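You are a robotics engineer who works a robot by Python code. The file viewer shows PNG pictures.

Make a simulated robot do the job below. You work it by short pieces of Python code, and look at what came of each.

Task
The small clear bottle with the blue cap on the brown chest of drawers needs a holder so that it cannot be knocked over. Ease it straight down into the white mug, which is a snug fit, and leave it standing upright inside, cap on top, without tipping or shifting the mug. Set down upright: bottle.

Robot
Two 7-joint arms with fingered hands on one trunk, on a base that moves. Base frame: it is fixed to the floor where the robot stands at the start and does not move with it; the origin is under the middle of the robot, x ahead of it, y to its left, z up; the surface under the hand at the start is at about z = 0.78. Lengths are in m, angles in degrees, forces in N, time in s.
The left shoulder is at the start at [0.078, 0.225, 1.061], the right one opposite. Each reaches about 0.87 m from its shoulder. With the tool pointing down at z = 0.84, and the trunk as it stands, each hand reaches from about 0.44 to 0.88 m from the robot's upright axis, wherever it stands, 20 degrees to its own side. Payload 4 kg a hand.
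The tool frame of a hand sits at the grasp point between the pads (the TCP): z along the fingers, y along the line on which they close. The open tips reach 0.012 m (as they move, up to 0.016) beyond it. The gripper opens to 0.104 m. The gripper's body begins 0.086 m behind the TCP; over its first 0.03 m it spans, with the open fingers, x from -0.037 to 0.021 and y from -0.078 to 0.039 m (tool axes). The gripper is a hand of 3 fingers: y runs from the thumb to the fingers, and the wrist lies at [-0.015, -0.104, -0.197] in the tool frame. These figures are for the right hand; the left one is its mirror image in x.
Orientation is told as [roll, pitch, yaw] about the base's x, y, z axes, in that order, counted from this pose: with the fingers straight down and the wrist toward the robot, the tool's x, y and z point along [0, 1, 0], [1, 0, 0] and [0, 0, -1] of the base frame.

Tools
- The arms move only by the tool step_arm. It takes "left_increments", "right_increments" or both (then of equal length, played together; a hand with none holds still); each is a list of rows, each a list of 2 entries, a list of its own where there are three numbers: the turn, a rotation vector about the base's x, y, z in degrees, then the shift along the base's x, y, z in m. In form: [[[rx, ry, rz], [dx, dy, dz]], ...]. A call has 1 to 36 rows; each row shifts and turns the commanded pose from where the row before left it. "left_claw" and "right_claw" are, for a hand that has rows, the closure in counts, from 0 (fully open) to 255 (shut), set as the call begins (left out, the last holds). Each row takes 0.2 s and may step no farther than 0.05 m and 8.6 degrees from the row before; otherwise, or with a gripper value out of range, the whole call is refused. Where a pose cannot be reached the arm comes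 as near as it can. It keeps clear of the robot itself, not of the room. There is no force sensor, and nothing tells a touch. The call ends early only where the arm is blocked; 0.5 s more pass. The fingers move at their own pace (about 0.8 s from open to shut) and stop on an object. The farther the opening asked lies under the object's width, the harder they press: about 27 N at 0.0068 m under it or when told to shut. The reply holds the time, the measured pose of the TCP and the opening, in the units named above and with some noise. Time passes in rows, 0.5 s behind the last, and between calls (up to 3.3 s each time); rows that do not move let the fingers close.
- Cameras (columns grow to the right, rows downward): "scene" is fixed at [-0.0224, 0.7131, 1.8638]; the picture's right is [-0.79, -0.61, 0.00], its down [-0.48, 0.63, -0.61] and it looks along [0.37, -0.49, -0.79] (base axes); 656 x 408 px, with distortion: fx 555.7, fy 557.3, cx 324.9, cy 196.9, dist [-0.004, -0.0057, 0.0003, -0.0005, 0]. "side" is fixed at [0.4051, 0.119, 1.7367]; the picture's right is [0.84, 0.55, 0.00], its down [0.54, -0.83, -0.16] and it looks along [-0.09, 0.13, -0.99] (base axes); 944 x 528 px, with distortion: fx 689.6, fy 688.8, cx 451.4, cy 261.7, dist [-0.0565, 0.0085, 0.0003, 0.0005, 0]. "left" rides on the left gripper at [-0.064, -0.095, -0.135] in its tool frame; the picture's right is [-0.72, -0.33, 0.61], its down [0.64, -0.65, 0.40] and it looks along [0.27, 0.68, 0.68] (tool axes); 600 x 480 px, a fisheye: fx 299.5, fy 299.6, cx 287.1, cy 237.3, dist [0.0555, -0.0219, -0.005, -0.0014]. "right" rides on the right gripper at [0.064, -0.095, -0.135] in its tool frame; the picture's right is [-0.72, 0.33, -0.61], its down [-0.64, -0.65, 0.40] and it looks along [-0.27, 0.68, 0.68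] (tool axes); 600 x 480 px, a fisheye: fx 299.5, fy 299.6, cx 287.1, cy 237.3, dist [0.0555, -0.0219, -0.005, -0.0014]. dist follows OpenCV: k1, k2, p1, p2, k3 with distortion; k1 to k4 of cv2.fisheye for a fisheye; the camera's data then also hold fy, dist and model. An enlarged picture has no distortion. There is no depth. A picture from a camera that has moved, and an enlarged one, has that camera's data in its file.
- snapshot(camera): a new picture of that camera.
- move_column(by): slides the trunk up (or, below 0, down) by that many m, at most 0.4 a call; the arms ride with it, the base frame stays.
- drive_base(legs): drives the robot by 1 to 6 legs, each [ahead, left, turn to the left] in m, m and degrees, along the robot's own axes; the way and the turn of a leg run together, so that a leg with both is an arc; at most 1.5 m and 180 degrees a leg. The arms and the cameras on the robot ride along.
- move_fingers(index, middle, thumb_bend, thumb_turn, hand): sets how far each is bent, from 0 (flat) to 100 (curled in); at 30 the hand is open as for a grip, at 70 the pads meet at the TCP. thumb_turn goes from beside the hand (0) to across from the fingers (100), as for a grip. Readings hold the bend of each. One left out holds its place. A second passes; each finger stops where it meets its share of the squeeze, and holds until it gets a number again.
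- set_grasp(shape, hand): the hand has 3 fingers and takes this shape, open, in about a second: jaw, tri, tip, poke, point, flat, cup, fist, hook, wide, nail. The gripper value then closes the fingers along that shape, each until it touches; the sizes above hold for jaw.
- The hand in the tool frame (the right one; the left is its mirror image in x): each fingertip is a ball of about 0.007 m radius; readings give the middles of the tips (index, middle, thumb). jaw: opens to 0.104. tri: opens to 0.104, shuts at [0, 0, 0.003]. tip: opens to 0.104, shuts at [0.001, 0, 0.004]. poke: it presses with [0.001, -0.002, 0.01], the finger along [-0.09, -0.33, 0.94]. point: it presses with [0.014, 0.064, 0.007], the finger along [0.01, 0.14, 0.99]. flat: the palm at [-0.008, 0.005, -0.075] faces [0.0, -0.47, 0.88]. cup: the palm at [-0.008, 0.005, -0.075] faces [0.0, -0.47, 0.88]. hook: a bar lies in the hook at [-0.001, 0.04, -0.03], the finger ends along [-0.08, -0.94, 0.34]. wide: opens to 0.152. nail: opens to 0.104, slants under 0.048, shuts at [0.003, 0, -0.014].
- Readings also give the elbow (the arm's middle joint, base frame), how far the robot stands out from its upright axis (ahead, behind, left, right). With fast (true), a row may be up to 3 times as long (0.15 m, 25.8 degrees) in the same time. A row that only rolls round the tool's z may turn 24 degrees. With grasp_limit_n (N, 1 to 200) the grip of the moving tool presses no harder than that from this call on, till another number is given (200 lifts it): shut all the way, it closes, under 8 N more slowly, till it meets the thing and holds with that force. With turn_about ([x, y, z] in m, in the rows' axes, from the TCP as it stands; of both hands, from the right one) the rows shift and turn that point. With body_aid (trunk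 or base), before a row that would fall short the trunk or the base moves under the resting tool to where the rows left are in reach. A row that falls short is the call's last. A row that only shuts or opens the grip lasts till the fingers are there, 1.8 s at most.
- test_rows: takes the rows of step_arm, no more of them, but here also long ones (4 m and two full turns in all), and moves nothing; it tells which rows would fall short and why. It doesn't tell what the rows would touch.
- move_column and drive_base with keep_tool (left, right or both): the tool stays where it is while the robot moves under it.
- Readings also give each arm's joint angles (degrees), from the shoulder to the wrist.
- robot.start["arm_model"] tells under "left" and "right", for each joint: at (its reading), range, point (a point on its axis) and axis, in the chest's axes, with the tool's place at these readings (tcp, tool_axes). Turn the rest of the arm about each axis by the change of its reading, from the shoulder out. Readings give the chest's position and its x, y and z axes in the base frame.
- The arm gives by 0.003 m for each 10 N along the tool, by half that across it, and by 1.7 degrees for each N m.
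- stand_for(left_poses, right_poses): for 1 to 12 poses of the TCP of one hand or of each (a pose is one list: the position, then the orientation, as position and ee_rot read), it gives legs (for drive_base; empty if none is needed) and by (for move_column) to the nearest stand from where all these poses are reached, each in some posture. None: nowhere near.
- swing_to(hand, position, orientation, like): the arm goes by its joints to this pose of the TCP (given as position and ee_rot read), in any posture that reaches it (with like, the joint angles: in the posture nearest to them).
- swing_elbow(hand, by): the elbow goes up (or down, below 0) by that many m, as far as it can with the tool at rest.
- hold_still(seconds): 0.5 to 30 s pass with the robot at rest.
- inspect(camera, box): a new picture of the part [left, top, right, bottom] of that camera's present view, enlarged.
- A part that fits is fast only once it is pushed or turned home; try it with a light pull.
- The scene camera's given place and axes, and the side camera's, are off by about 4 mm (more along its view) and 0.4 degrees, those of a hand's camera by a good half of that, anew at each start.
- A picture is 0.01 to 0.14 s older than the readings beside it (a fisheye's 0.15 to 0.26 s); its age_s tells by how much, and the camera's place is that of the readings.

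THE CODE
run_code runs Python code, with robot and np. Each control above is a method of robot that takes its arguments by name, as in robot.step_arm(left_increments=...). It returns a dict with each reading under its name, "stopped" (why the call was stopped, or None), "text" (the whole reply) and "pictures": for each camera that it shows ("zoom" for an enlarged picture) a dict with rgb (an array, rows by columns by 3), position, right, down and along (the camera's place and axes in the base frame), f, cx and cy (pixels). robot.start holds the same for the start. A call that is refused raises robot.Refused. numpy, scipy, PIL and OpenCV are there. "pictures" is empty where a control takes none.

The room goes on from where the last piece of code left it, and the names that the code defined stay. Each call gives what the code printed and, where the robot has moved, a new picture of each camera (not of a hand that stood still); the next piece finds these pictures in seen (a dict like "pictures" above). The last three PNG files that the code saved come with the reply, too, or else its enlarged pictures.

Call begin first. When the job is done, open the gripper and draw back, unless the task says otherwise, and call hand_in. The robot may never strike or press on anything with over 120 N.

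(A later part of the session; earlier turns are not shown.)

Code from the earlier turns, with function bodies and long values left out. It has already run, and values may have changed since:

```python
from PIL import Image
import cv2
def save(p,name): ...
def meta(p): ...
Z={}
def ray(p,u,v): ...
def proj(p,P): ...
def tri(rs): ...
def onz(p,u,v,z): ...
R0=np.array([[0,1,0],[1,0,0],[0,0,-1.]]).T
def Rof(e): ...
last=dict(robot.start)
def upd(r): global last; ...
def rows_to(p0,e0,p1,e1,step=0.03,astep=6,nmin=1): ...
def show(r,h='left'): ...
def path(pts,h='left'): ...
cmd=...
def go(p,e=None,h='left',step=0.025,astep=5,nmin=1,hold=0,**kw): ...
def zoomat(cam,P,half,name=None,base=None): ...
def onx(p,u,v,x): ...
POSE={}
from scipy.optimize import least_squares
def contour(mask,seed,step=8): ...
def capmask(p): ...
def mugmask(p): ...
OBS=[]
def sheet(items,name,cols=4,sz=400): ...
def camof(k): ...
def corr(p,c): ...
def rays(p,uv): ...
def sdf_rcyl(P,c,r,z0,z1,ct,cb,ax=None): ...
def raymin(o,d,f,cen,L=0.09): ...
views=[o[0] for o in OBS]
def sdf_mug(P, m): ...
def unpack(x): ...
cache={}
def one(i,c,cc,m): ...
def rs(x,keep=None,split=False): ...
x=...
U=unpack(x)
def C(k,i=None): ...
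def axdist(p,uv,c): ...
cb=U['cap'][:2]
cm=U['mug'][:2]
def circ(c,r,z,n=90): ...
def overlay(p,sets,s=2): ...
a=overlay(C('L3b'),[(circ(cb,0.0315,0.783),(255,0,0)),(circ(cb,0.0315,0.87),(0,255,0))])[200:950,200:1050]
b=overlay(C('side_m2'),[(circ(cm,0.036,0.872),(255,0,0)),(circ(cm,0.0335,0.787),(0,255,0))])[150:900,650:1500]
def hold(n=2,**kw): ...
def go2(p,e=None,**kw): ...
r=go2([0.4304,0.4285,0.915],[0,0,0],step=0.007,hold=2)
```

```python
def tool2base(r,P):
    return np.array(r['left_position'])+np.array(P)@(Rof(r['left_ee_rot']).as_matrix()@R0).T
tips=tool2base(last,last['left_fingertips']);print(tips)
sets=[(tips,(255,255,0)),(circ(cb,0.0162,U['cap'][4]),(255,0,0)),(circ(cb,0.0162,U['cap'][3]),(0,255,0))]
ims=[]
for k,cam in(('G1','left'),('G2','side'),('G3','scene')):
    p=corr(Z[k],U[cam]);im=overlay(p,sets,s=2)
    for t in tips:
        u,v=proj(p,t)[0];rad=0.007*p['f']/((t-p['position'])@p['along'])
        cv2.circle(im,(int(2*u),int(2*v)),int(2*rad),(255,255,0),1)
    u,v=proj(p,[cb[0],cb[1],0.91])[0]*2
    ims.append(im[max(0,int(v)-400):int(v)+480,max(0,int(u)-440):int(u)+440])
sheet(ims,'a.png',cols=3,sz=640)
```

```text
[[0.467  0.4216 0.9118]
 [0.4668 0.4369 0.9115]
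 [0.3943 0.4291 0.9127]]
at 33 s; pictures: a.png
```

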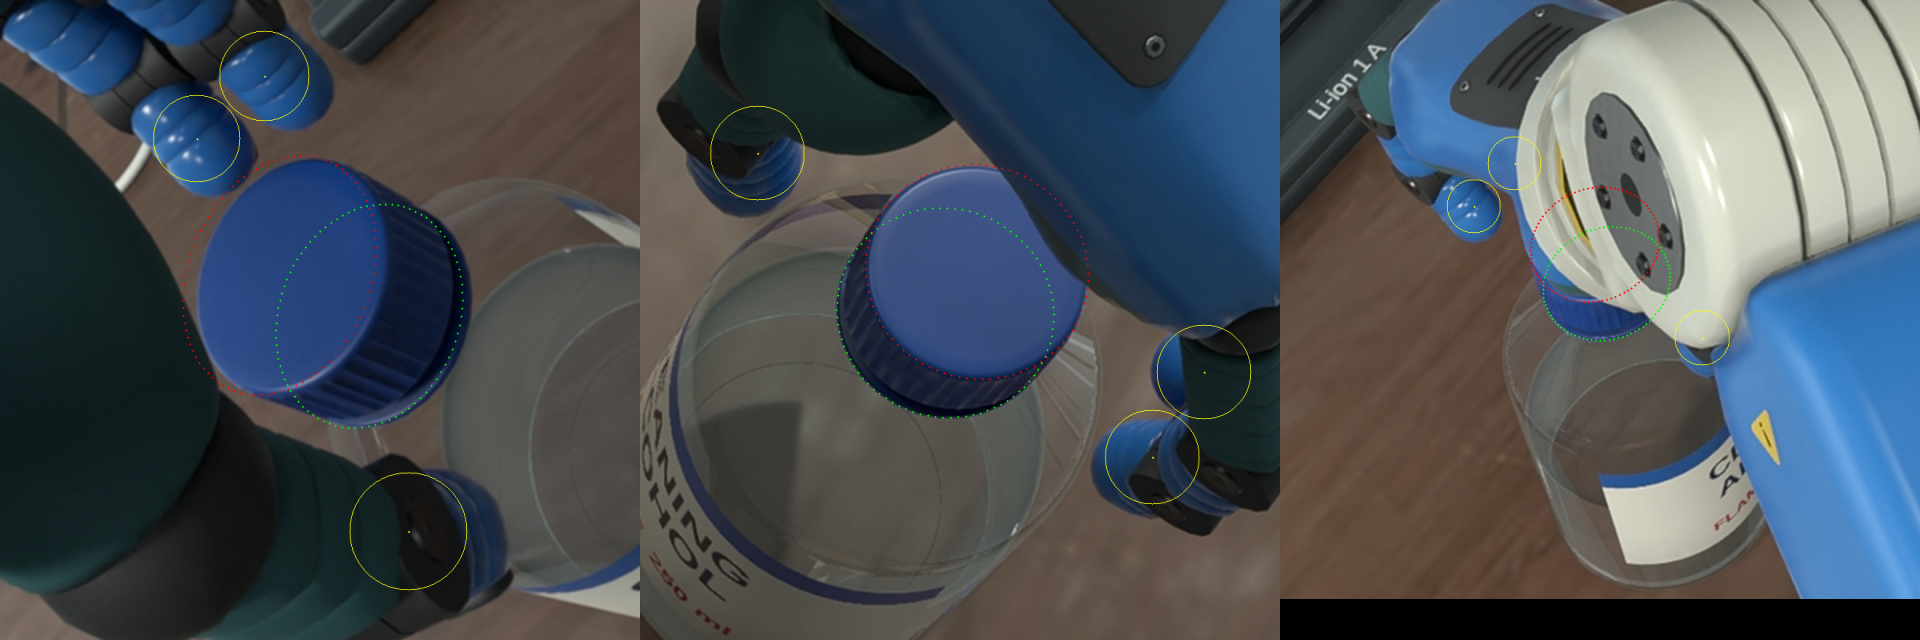

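```python
OBS.append(['G1','cap',contour(capmask(Z['G1']),(235,240),8)]);views.append('G1')
x=np.r_[x,np.zeros(6)]
for thr in (3,1.0):
    cache.clear()
    keep=[np.abs(a)<thr for a in rs(x,split=True)]
    sol=least_squares(rs,x,args=(keep,),loss='soft_l1',f_scale=1.0,max_nfev=20,x_scale='jac');x=sol.x
    print(thr,np.round(x[:15],2))
cov=np.linalg.inv(sol.jac.T@sol.jac);print('sd',np.sqrt(np.diag(cov))[:21])
U=unpack(x);print(U['left'],U['side'],U['scene']);print(U['v'])
cb=U['cap'][:2];cm=U['mug'][:2]
```

```text
3 [477.27 155.99  39.92 780.24 874.66   6.38  40.03  37.6    2.03 430.27 428.31  16.22 900.69 921.3    0.91]
1.0 [477.21 156.07  39.86 781.24 876.25   6.34  39.98  37.54   2.03 430.61 428.46  16.31 900.94 921.75   0.95]
sd [0.5426 0.5866 0.173  1.9938 1.465  2.1987 0.1343 0.1931 0.3011 0.4743 0.5546 0.0251 1.0978 1.2093 0.4919 0.9967 0.7765 1.0992 0.1461 0.1511 0.135 ]
[ 1.0999 -0.3296 -3.6989 -0.0561  0.0958  0.201 ] [-1.41   -0.2316  1.4801 -0.167  -0.122  -0.0485] [ 0.2816 -0.3026 -2.311  -0.0387 -0.1014  0.1393]
[[ 0.4497 -0.0543  0.3385  0.0206  0.0269 -0.0154]
 [-0.4641  0.2762  0.0456 -0.0247 -0.042   0.0168]
 [ 0.0566  0.0826 -0.1543 -0.0132  0.0112 -0.0008]
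 [-0.0001  0.0001  0.     -0.0005 -0.0002  0.0001]
 [-0.      0.      0.     -0.0001 -0.     -0.    ]
 [ 0.2714 -0.1783 -0.1135 -0.0022  0.0689 -0.0109]
 [-0.4005  0.0499  0.0669  0.0194 -0.0467 -0.0058]
 [ 0.0439 -0.3358  0.1212  0.0201  0.0047  0.0024]
 [-0.1022  0.1387 -1.8095 -0.0788  0.026   0.0172]
 [ 0.1935  0.0818  1.3531  0.0073 -0.0478 -0.0077]
 [ 0.6099 -0.0138 -0.1263  0.0204  0.0512  0.0141]
 [ 0.0001 -0.0001 -0.      0.0005  0.0002 -0.0001]
 [ 0.     -0.     -0.      0.0001  0.      0.    ]
 [-0.8239 -0.0947 -0.2527  0.0039 -0.0372  0.0067]]
at 33 s; pictures: none, as the robot has not moved
```

```python
r=go2([0.4304,0.4285,0.9148],[0,0,0],hold=1)
r=hold(3,left_claw=160);print(r['left_fingertips'])
r=hold(1,left_claw=255,grasp_limit_n=5);print(r['left_fingertips'])
r=hold(3);print(r['left_fingertips'])
r=hold(3,left_claw=255,grasp_limit_n=18);print(r['text'])
z=zoomat('left',[0.43,0.4285,0.87],100,'H1')
z=zoomat('side',[0.43,0.4285,0.88],45,'H2')
z=zoomat('scene',[0.43,0.4285,0.86],40,'H3')
```

```text
t 33.5 stop None left [0.4291, 0.429, 0.9157] [0.2, 0.1, -0.1] open 0.0582 j [-22.8, 79.9, 37.0, 126.0, 76.8, -73.2, 24.7]
t 35.0 stop None left [0.4289, 0.4291, 0.9156] [0.2, 0.1, -0.1] open 0.0381 j [-22.9, 79.9, 37.1, 126.0, 76.8, -73.2, 24.6]
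[[-0.0073, 0.0259, 0.0038], [0.0083, 0.0265, 0.0036], [-0.0002, -0.0266, 0.0029]]
t 36.4 stop None left [0.4289, 0.4291, 0.9155] [0.2, 0.1, -0.1] open 0.028 j [-22.9, 79.9, 37.1, 126.0, 76.7, -73.2, 24.6]
[[-0.009, 0.0196, 0.0042], [0.0083, 0.0207, 0.003], [0.0005, -0.0221, 0.0035]]
t 37.1 stop None left [0.429, 0.4291, 0.9155] [0.2, 0.2, -0.1] open 0.0281 j [-22.9, 79.9, 37.0, 126.0, 76.8, -73.2, 24.6]
[[-0.009, 0.0196, 0.0042], [0.0083, 0.0207, 0.003], [0.0005, -0.0221, 0.0035]]
t 37.9 stop None left [0.4289, 0.4292, 0.9154] [0.2, 0.1, -0.1] open 0.026 j [-22.9, 79.9, 37.1, 126.0, 76.7, -73.2, 24.6]
clock: 37.9
left_position: [0.4289, 0.4292, 0.9154]
left_ee_rot: [0.2, 0.1, -0.1]
left_opening: 0.026
left_shape: tri
left_bend: [60.0, 61.0, 60.0, 100.0]
left_fingertips: [[-0.009, 0.0196, 0.0042], [0.0081, 0.02, 0.0029], [-0.0002, -0.0199, 0.0037]]
left_joint angles: [-22.9, 79.9, 37.1, 126.0, 76.7, -73.2, 24.6]
left_elbow: [0.0327, 0.5411, 1.0195]
right_position: [0.6088, -0.063, 1.0044]
right_ee_rot: [0.0, 0.1, 15.1]
right_opening: 0.1032
right_shape: jaw
right_bend: [30.0, 30.0, 30.0, 97.0]
right_fingertips: [[0.0062, 0.0587, 0.003], [-0.0108, 0.0588, 0.0036], [-0.0004, -0.0584, 0.0018]]
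right_joint angles: [65.3, 28.7, -22.0, 99.9, 43.6, -107.3, 34.2]
right_elbow: [0.3874, -0.3049, 0.9821]
left joints allow a turn about the tool's z of: [200.0, -160.0]
trunk travel left (down, up): [-0.471, 0.469]
robot x, y, heading: [0.0013, -0.003, 0.1]
stands out: [0.688, 0.305, 0.611, 0.376]
chest position: [0.0016, 0.0015, 1.0551]
chest axes: [[1.0, 0.0, -0.0022], [0.0, 1.0, -0.0016], [0.0022, 0.0016, 1.0]]
at 38 s; pictures: scene, left, side, H1.png, H2.png, H3.png
```

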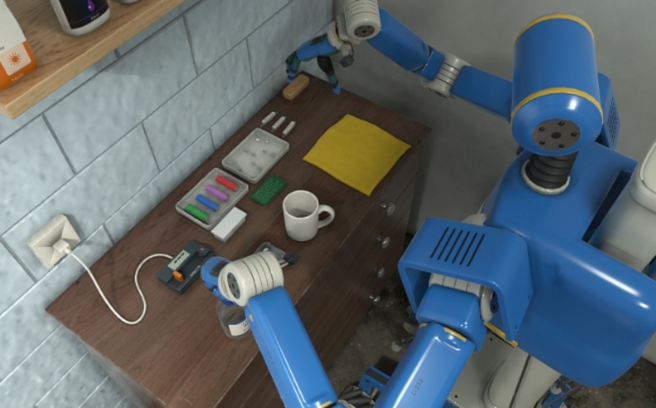

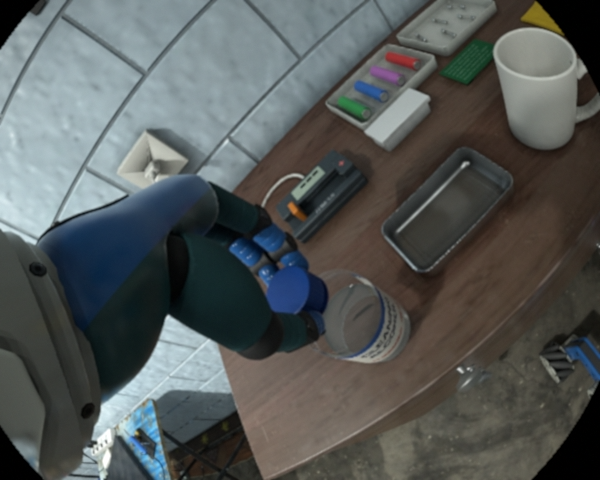

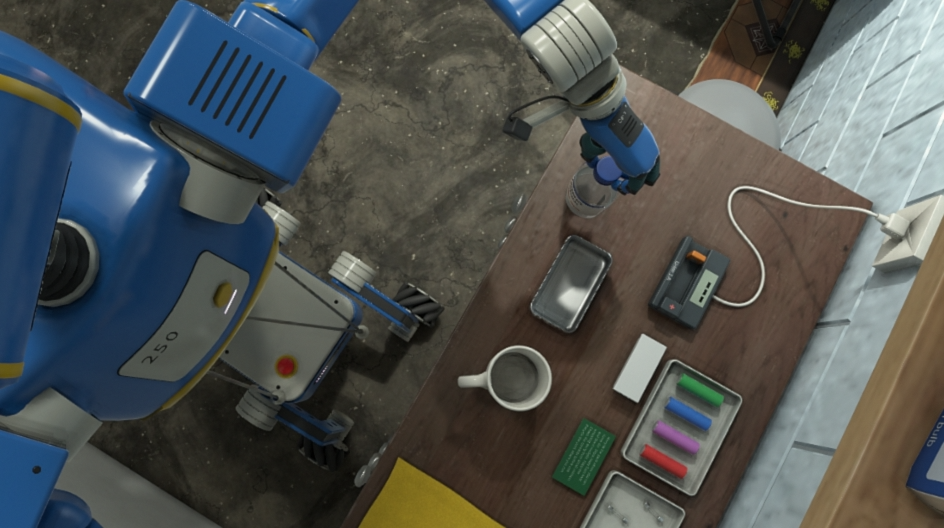

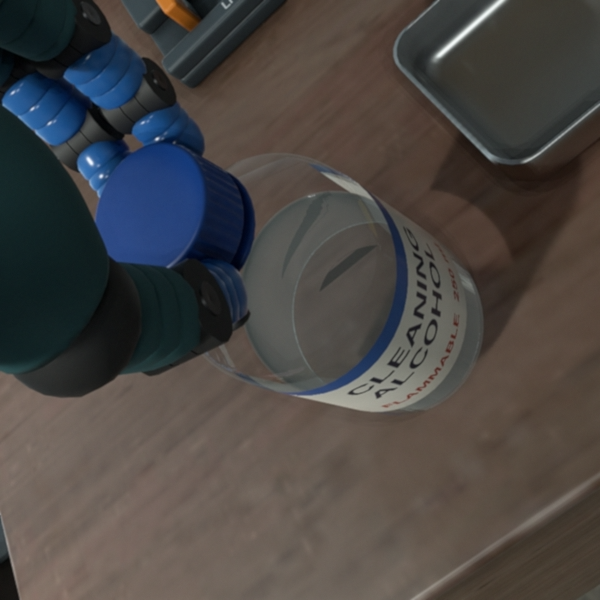

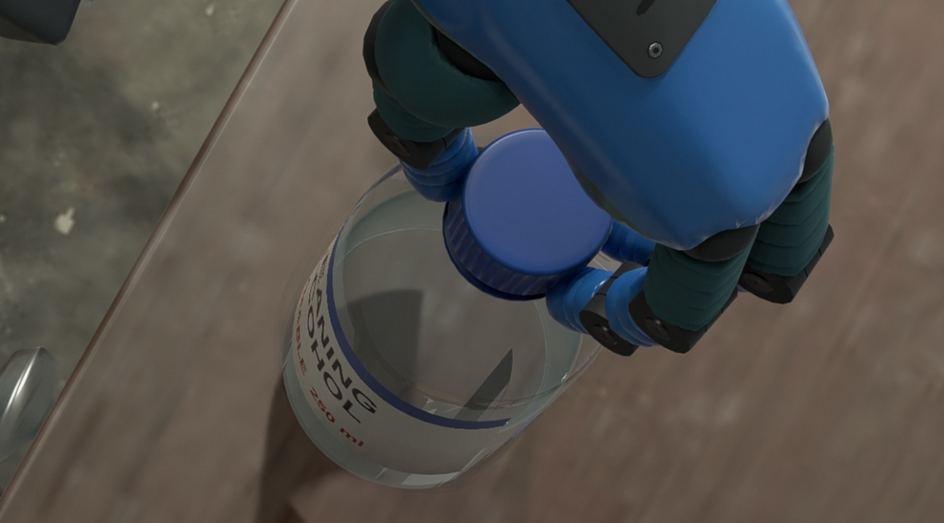

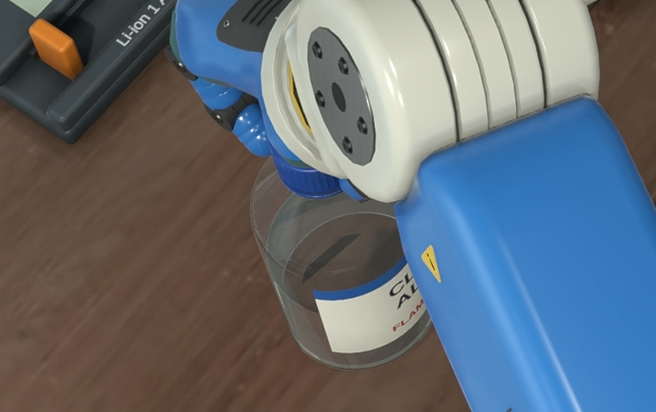

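```python
GRASP=dict(last)
def rel(d,rv=(0,0,0),n=1,hold=1,**kw):
    rows=[[[float(a)/n for a in rv],[float(a)/n for a in d]]]*n+[[[0,0,0],[0,0,0]]]*hold
    r=upd(robot.step_arm(left_increments=rows,**kw));show(r)
    if r['stopped']: print(r['text'])
    return r
r=rel([0,0,0.02],n=5,hold=3);print(r['left_fingertips'])
z=zoomat('left',[0.43,0.4285,0.89],100,'I1')
z=zoomat('side',[0.43,0.4285,0.90],45,'I2')
z=zoomat('scene',[0.43,0.4285,0.88],40,'I3')
```

```text
t 39.6 stop None left [0.4301, 0.4286, 0.9363] [0.2, 0.2, -0.1] open 0.0253 j [-21.7, 81.1, 39.4, 125.2, 79.2, -75.6, 24.6]
[[-0.0094, 0.0188, 0.0039], [0.0094, 0.0202, 0.0028], [-0.0002, -0.0199, 0.0037]]
at 40 s; pictures: scene, left, side, I1.png, I2.png, I3.png
```

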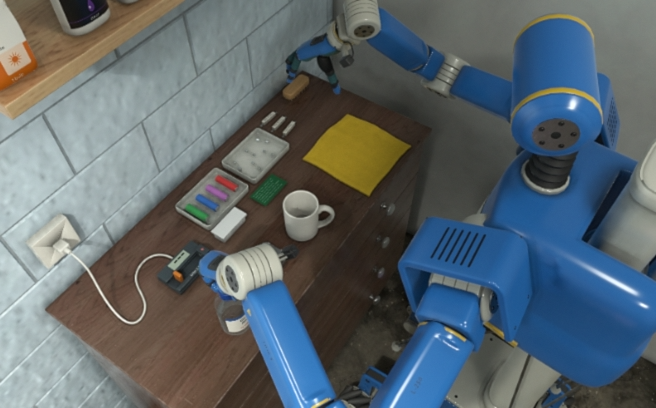

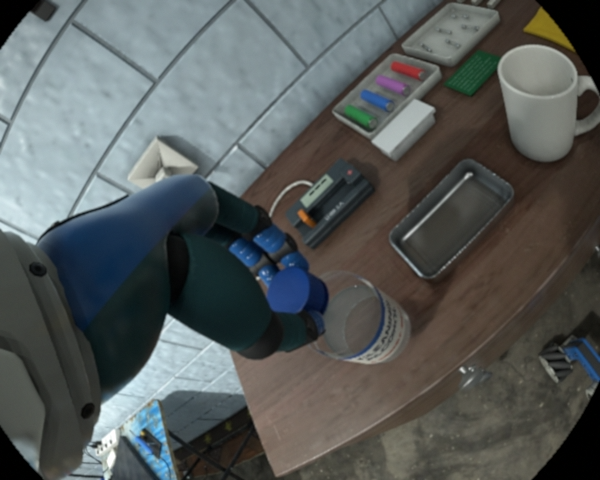

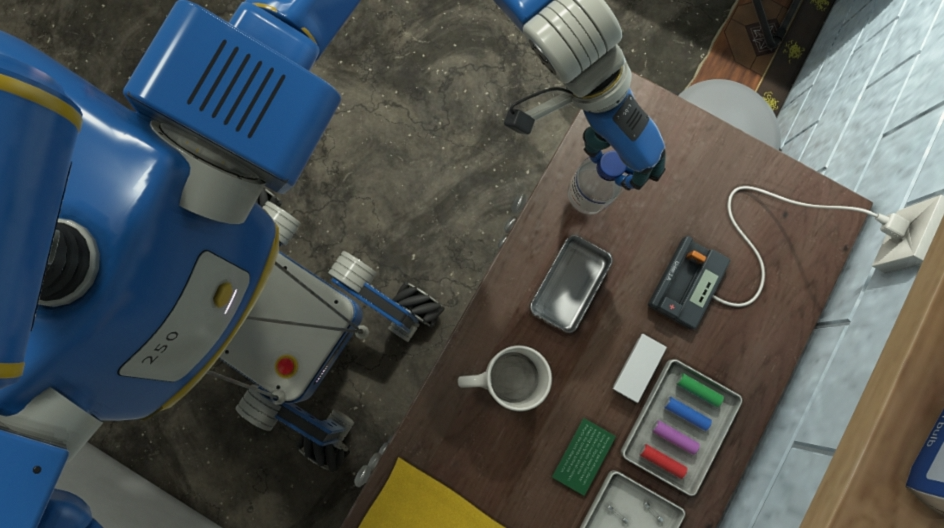

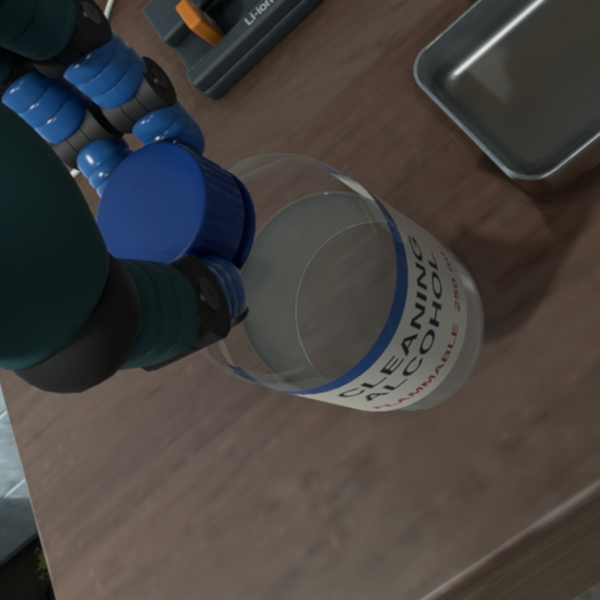

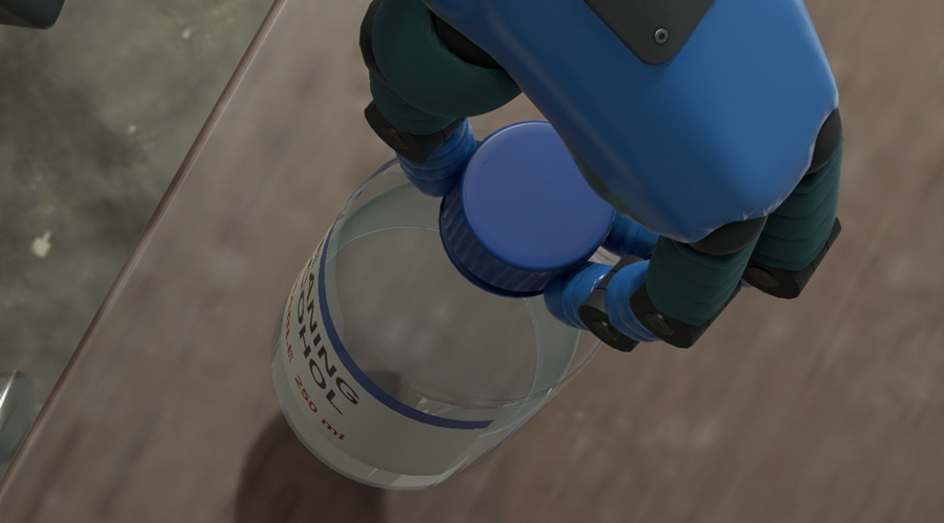

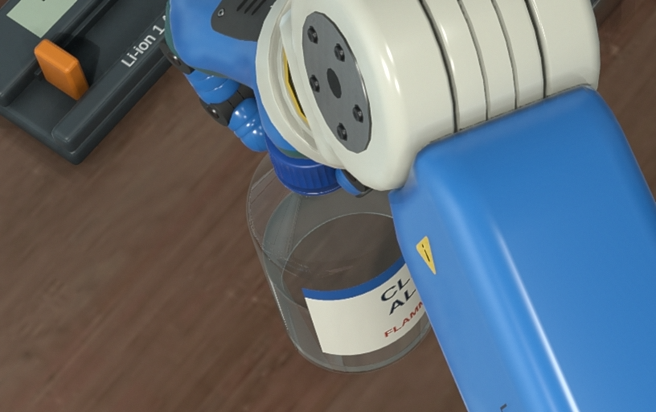

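```python
def base2tool(r,P):
    return (np.array(P)-np.array(r['left_position']))@(Rof(r['left_ee_rot']).as_matrix()@R0)
r=rel([0,0,0.10],n=10,hold=4);print(r['left_fingertips'])
TOP=base2tool(GRASP,[cb[0],cb[1],0.9217]);BOT=base2tool(GRASP,[cb[0],cb[1],0.781]);print(TOP,BOT)
def bottle_sets(top,bot):
    ax=(top-bot)/np.linalg.norm(top-bot);e1=np.cross(ax,[0,1,0]);e1/=np.linalg.norm(e1);e2=np.cross(ax,e1)
    a=np.linspace(0,2*np.pi,72,endpoint=False)
    def c(r,h): return bot+ax*h+r*(np.outer(np.cos(a),e1)+np.outer(np.sin(a),e2))
    return [(c(0.0315,0.003),(255,0,0)),(c(0.0318,0.088),(0,255,0)),(c(0.0162,0.1407),(255,255,0))]
def three(tag,r=None,extra=[],halves=(100,48,42)):
    r=r or last;top,bot=tool2base(r,TOP),tool2base(r,BOT);ims=[]
    for cam,h in zip(('left','side','scene'),halves):
        z=zoomat(cam,top*0.45+bot*0.55,h);Z[cam+'_'+tag]=z
        im=overlay(corr(z,U[cam]),bottle_sets(top,bot)+extra,s=2);H,W=im.shape[:2];im=im[:,(W-H)//2:(W+H)//2]
        Image.fromarray(im).save(f'{cam}_{tag}.png')
    POSE[tag]=dict(r)
three('J')
```

```text
t 42.5 stop None left [0.4298, 0.4277, 1.0354] [0.2, 0.2, -0.1] open 0.0253 j [-15.0, 89.2, 46.7, 118.6, 90.0, -84.9, 24.4]
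[[-0.0094, 0.0188, 0.0039], [0.0094, 0.0202, 0.0028], [-0.0002, -0.0199, 0.0037]]
[-0.0007  0.0017 -0.0063] [-0.0012  0.002   0.1344]
at 43 s; pictures: scene, left, side, left_J.png, side_J.png, scene_J.png
```

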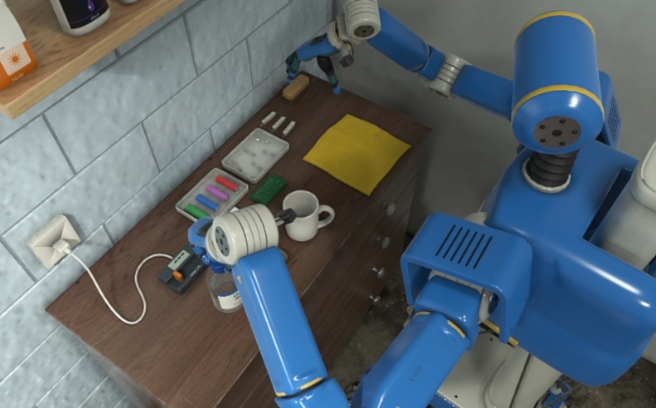

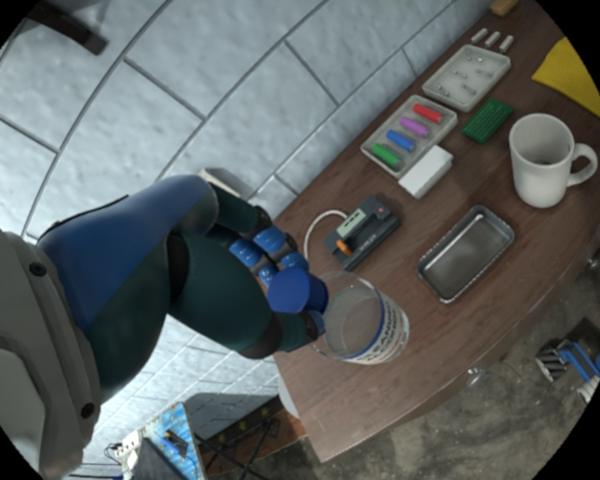

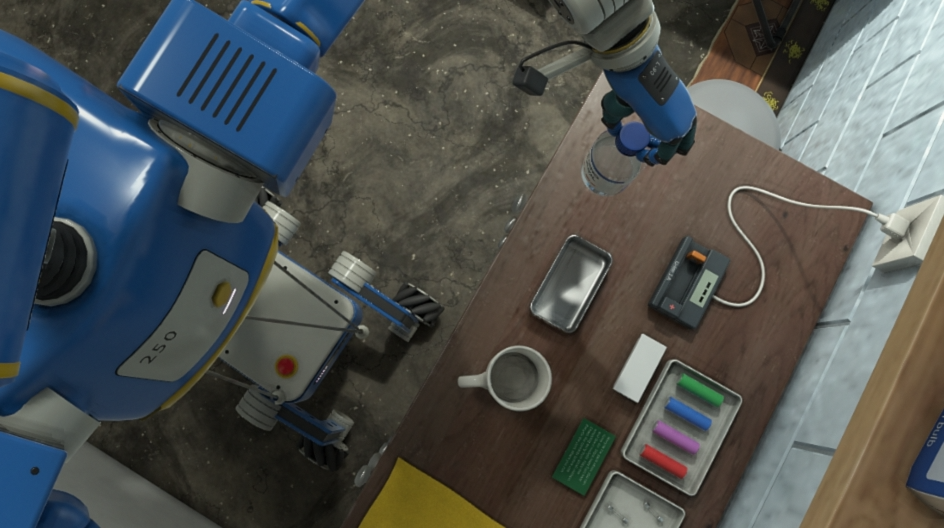

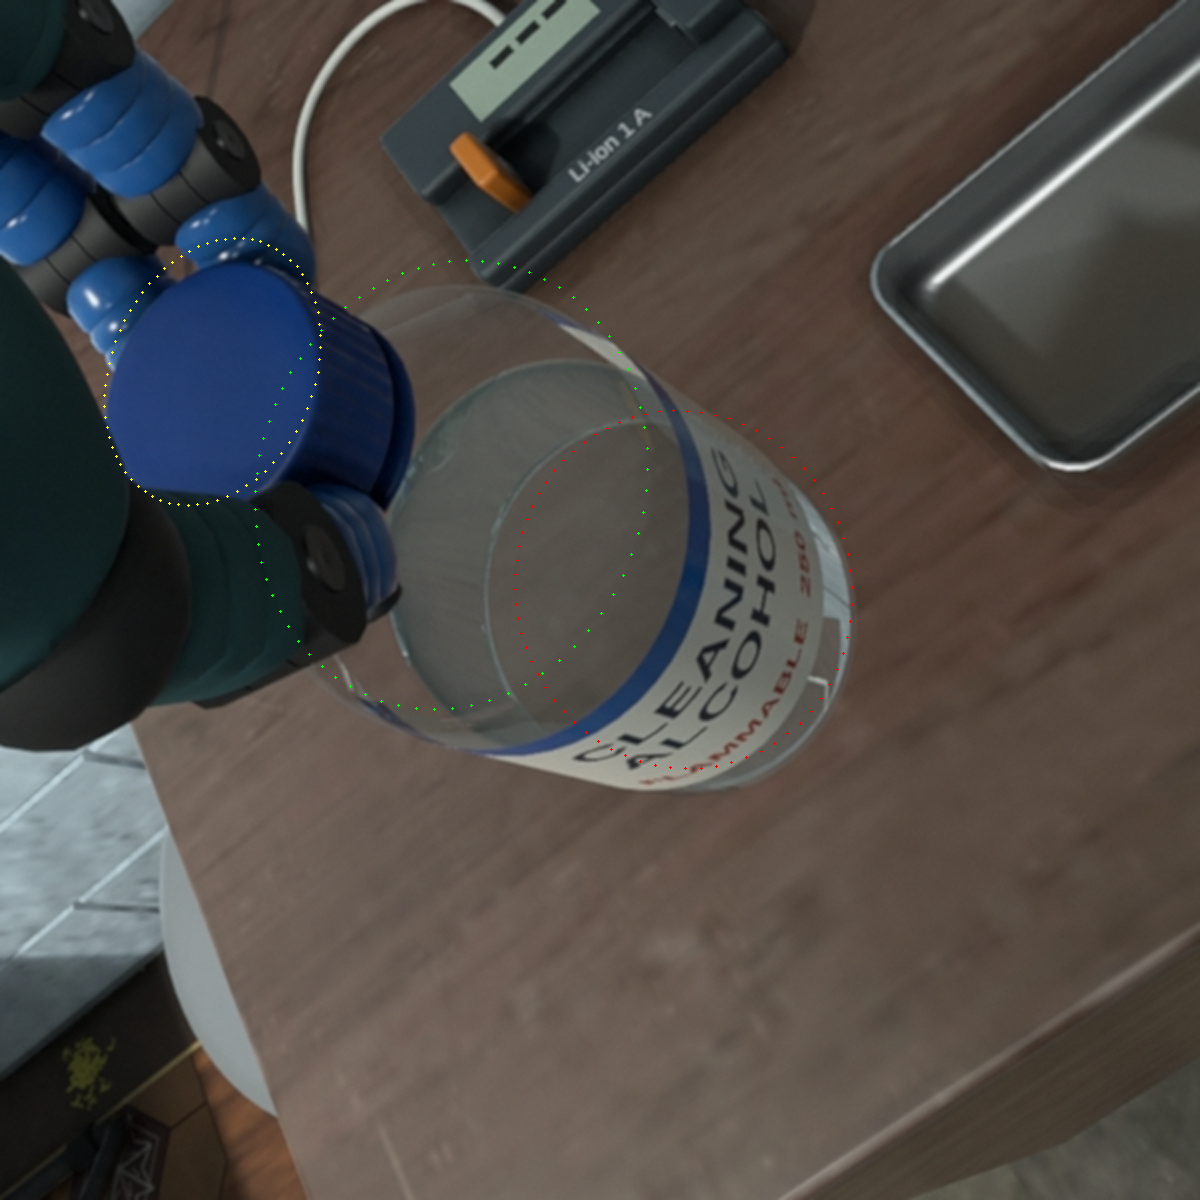

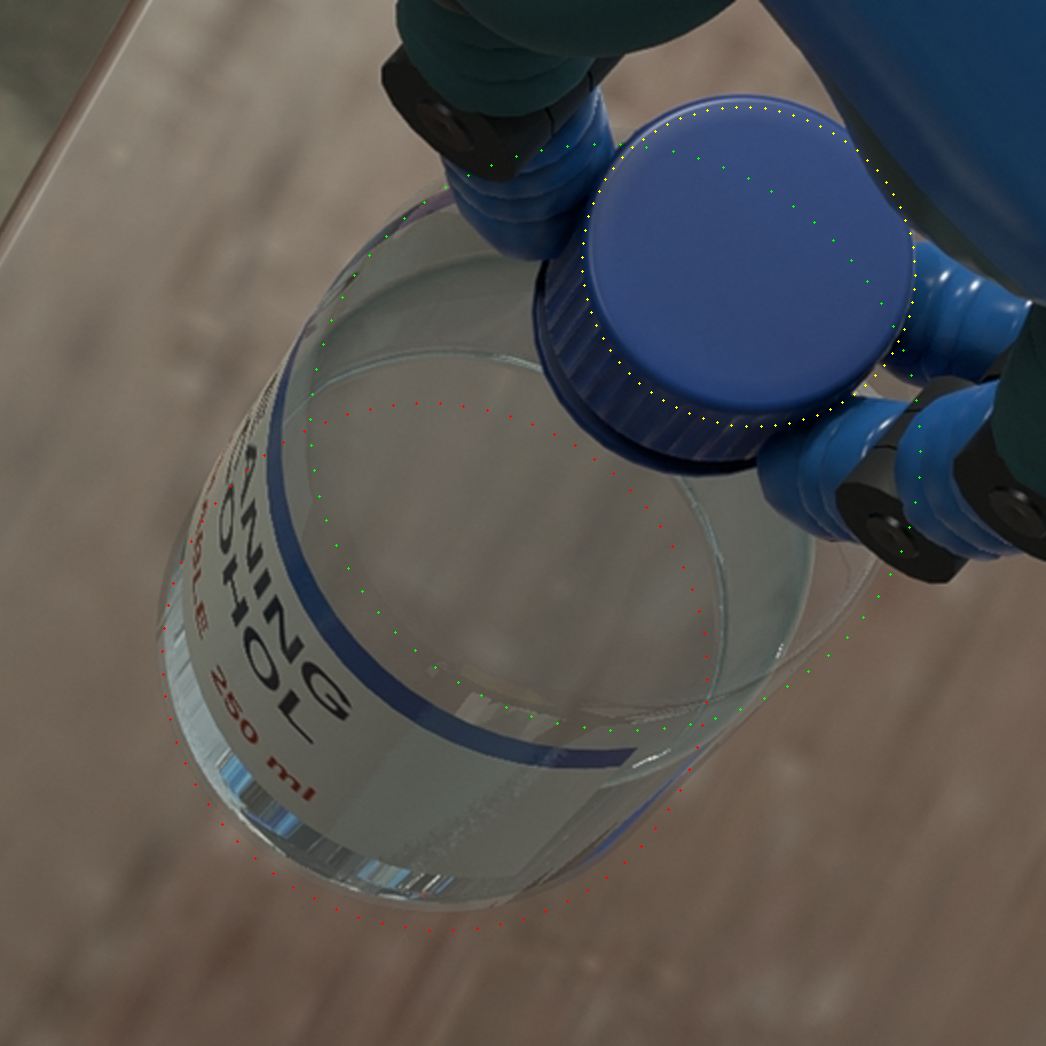

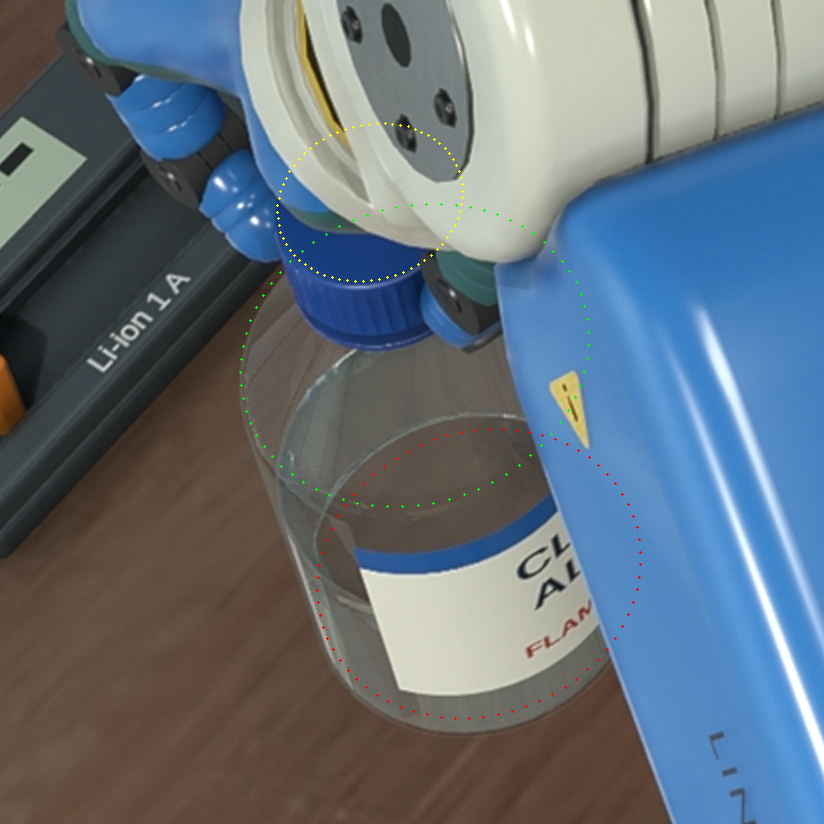

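```python
def smooth(p1,e1,n,hold=3,**kw):
    p0=np.array(last['left_position']);e0=last['left_ee_rot']
    dp=np.array(p1)-p0;rv=(Rof(e1)*Rof(e0).inv()).as_rotvec(degrees=True)
    s=np.diff((1-np.cos(np.linspace(0,np.pi,n+1)))/2)
    rows=[[list(map(float,rv*a)),list(map(float,dp*a))] for a in s]+[[[0,0,0],[0,0,0]]]*hold
    r=upd(robot.step_arm(left_increments=rows,**kw));show(r)
    if r['stopped']: print(r['text'])
    return r
r=smooth([cm[0],cm[1],1.035],[0,0,-80],32,hold=4);print(r['left_fingertips'],r['left_elbow'])
mugsets=[(circ(cm,0.036,0.8745),(0,255,255)),(circ(cm,0.0399,0.8745),(0,255,255))]
three('K',extra=mugsets,halves=(100,48,46))
```

```text
t 49.8 stop None left [0.4779, 0.1562, 1.036] [0.0, -0.2, -79.8] open 0.0251 j [-46.6, 138.5, 59.3, 102.0, 154.8, -57.0, -52.8]
[[-0.0094, 0.0188, 0.0039], [0.0086, 0.0197, 0.0028], [-0.0002, -0.0199, 0.0037]] [0.2036, 0.4387, 1.2573]
at 50 s; pictures: scene, left, side, left_K.png, side_K.png, scene_K.png
```

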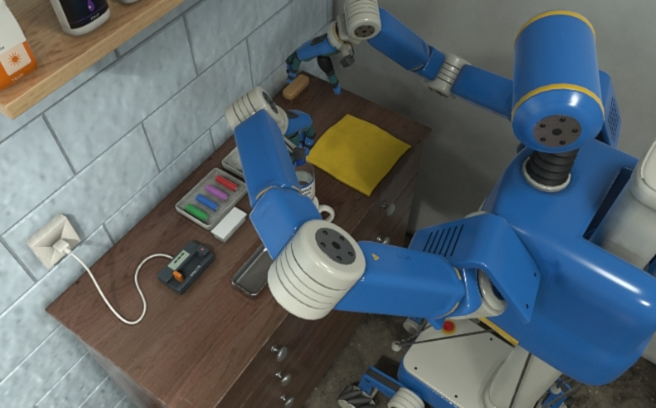

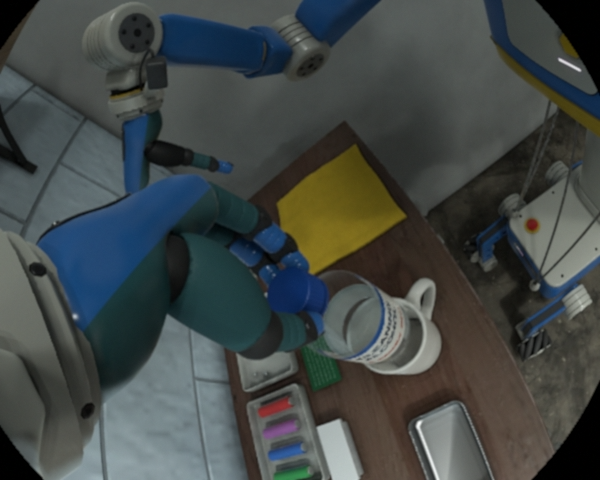

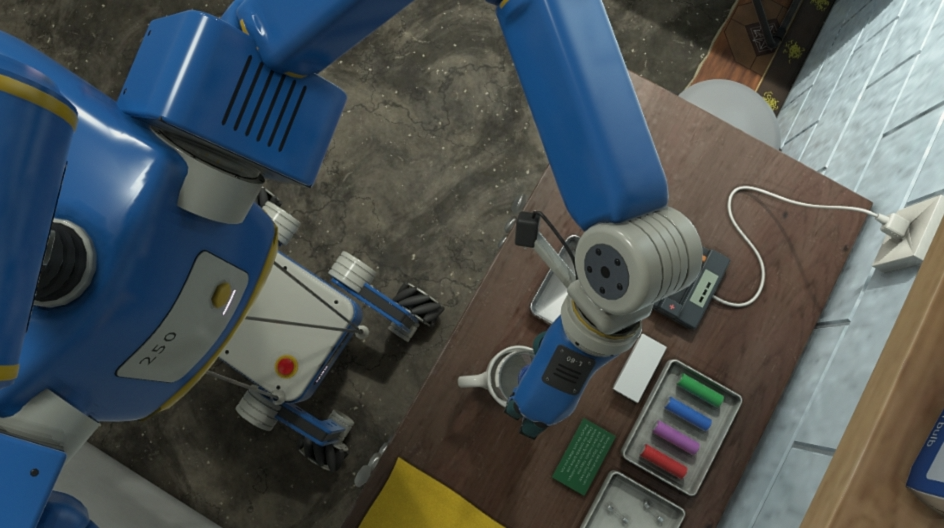

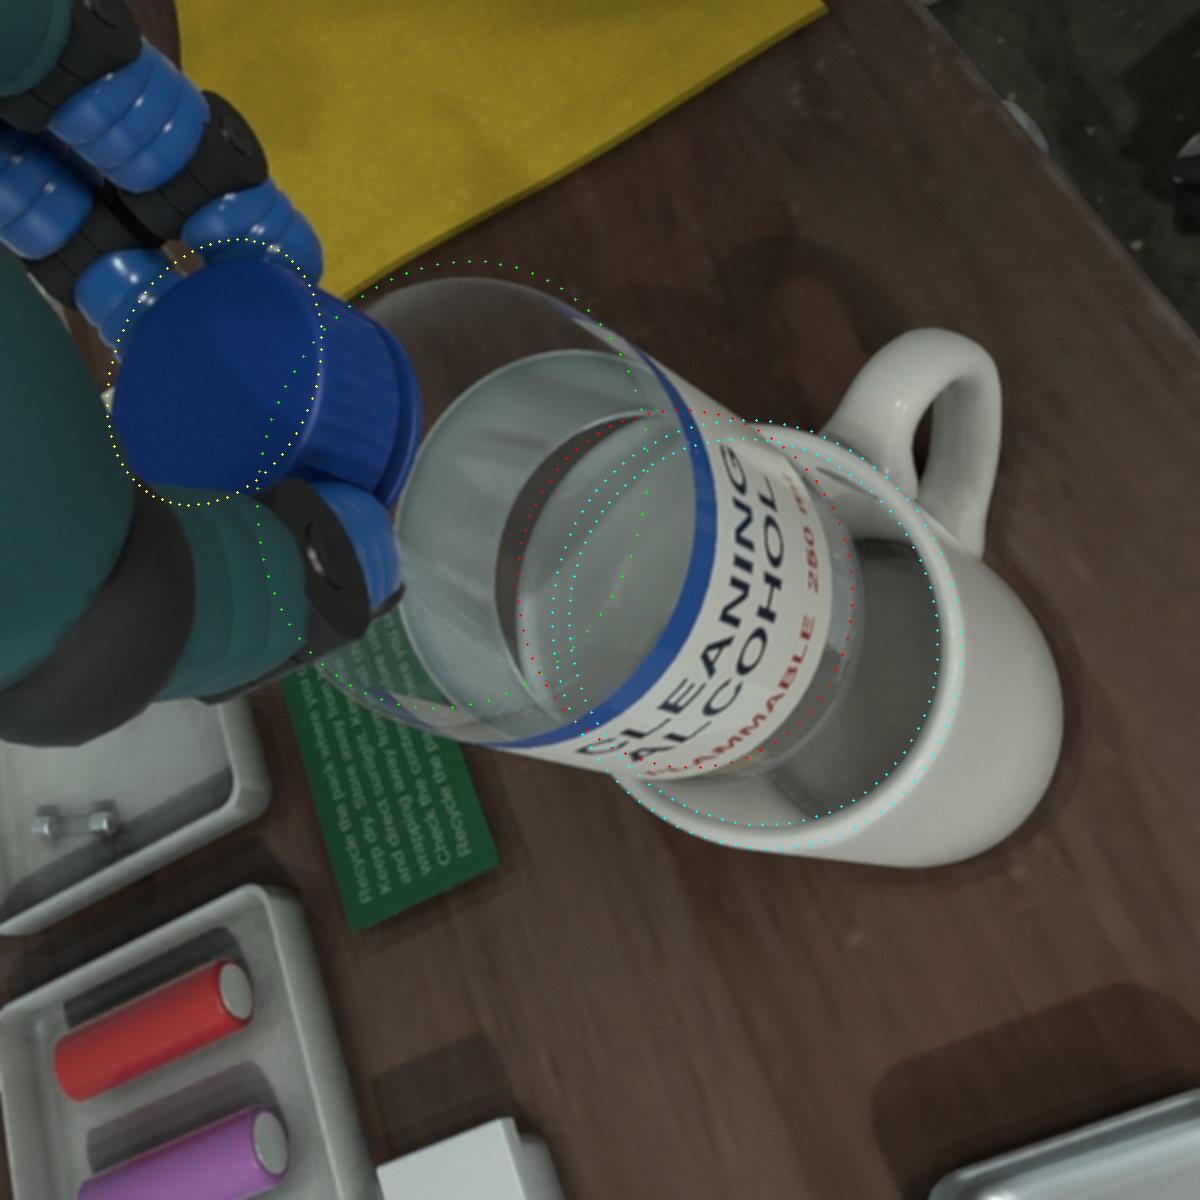

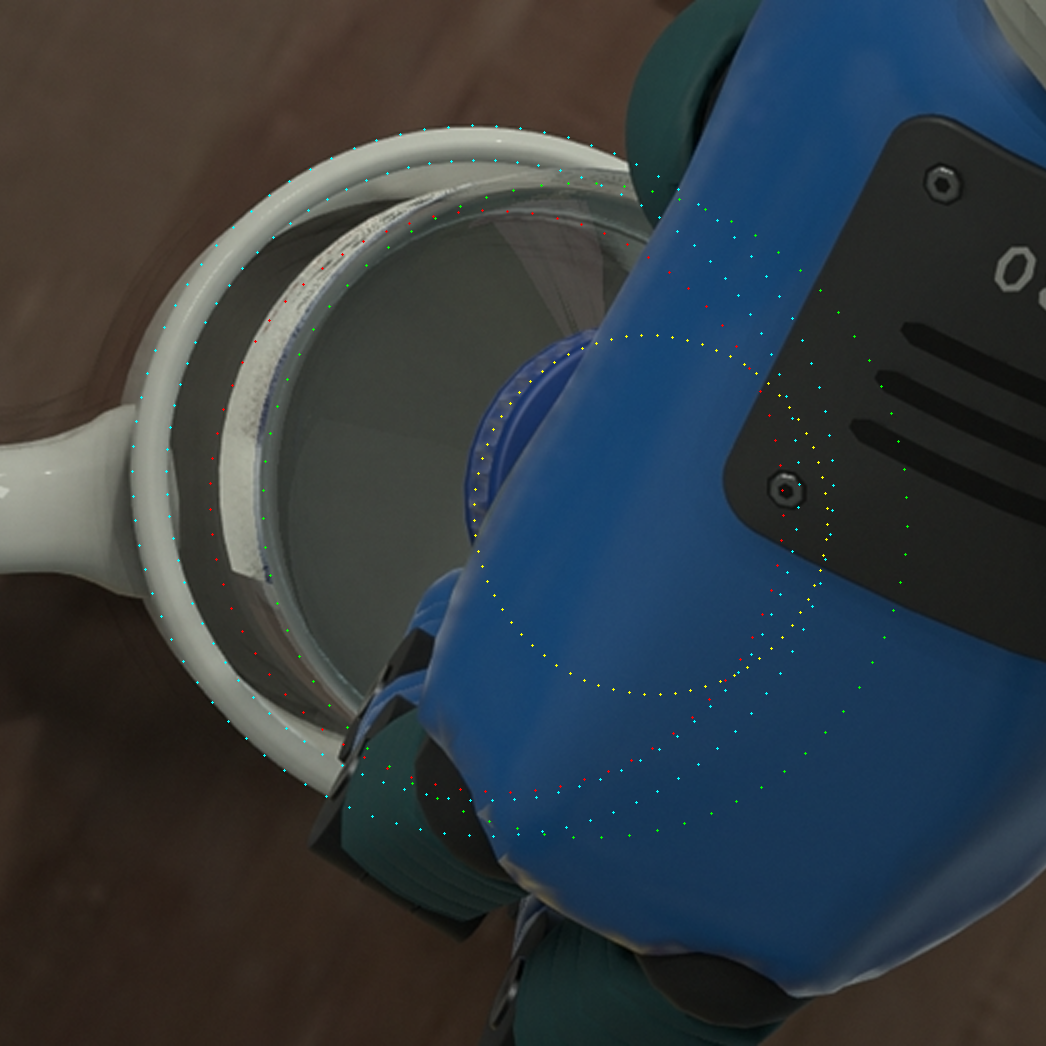

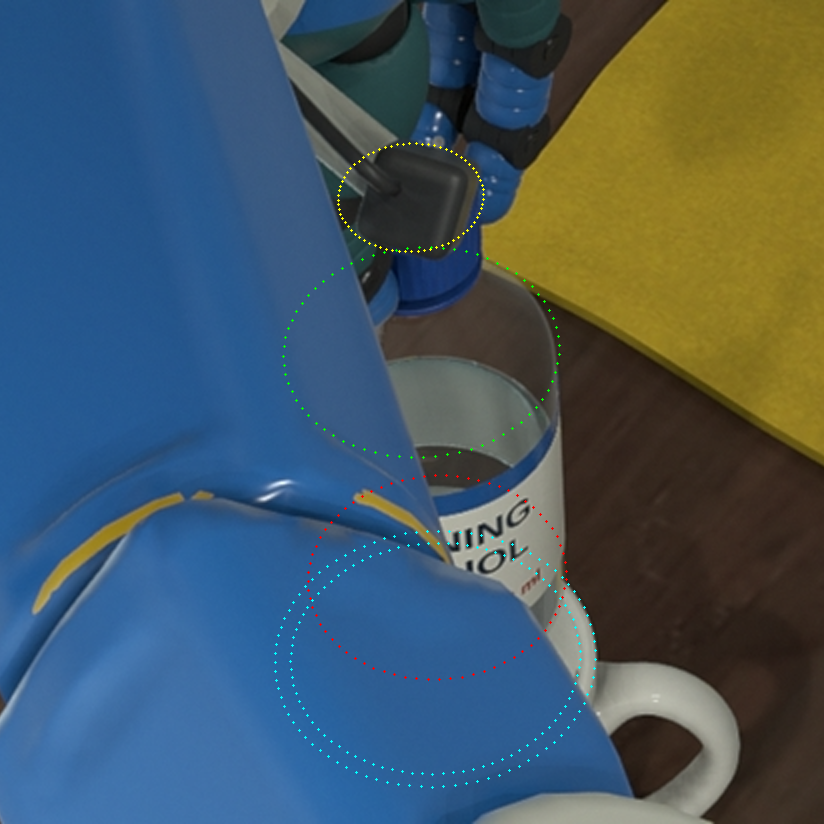

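```python
for b in (-0.07,-0.07):
    r=upd(robot.swing_elbow(hand='left',by=b));show(r);print(r['left_elbow'],r['text'][-200:] if r['stopped'] else '')
r=upd(robot.hold_still(seconds=1.0));show(r)
three('L',extra=mugsets,halves=(100,48,46))
print(robot.test_rows(left_increments=[[[0,0,0],[0,0,-0.01]]]*12)['text'])
```

```text
t 51.0 stop None left [0.478, 0.1567, 1.0358] [0.0, -0.2, -79.8] open 0.0254 j [-66.1, 135.6, 83.5, 101.5, 141.8, -61.8, -43.8]
[0.215, 0.4566, 1.2185] 
t 51.5 stop None left [0.4778, 0.1564, 1.036] [0.0, -0.2, -79.8] open 0.0254 j [-66.0, 135.6, 83.4, 101.5, 141.8, -61.8, -43.9]
[0.2141, 0.4544, 1.2178] 
t 52.5 stop None left [0.4778, 0.1563, 1.036] [0.0, -0.2, -79.8] open 0.0254 j [-66.0, 135.6, 83.4, 101.5, 141.8, -61.8, -43.9]
every row is in reach
left fingertips at the last pose, as now bent (base frame): [[0.471, 0.136, 0.912], [0.489, 0.139, 0.913], [0.473, 0.176, 0.913]]
at 53 s; pictures: scene, side, left_L.png, side_L.png, scene_L.png
```

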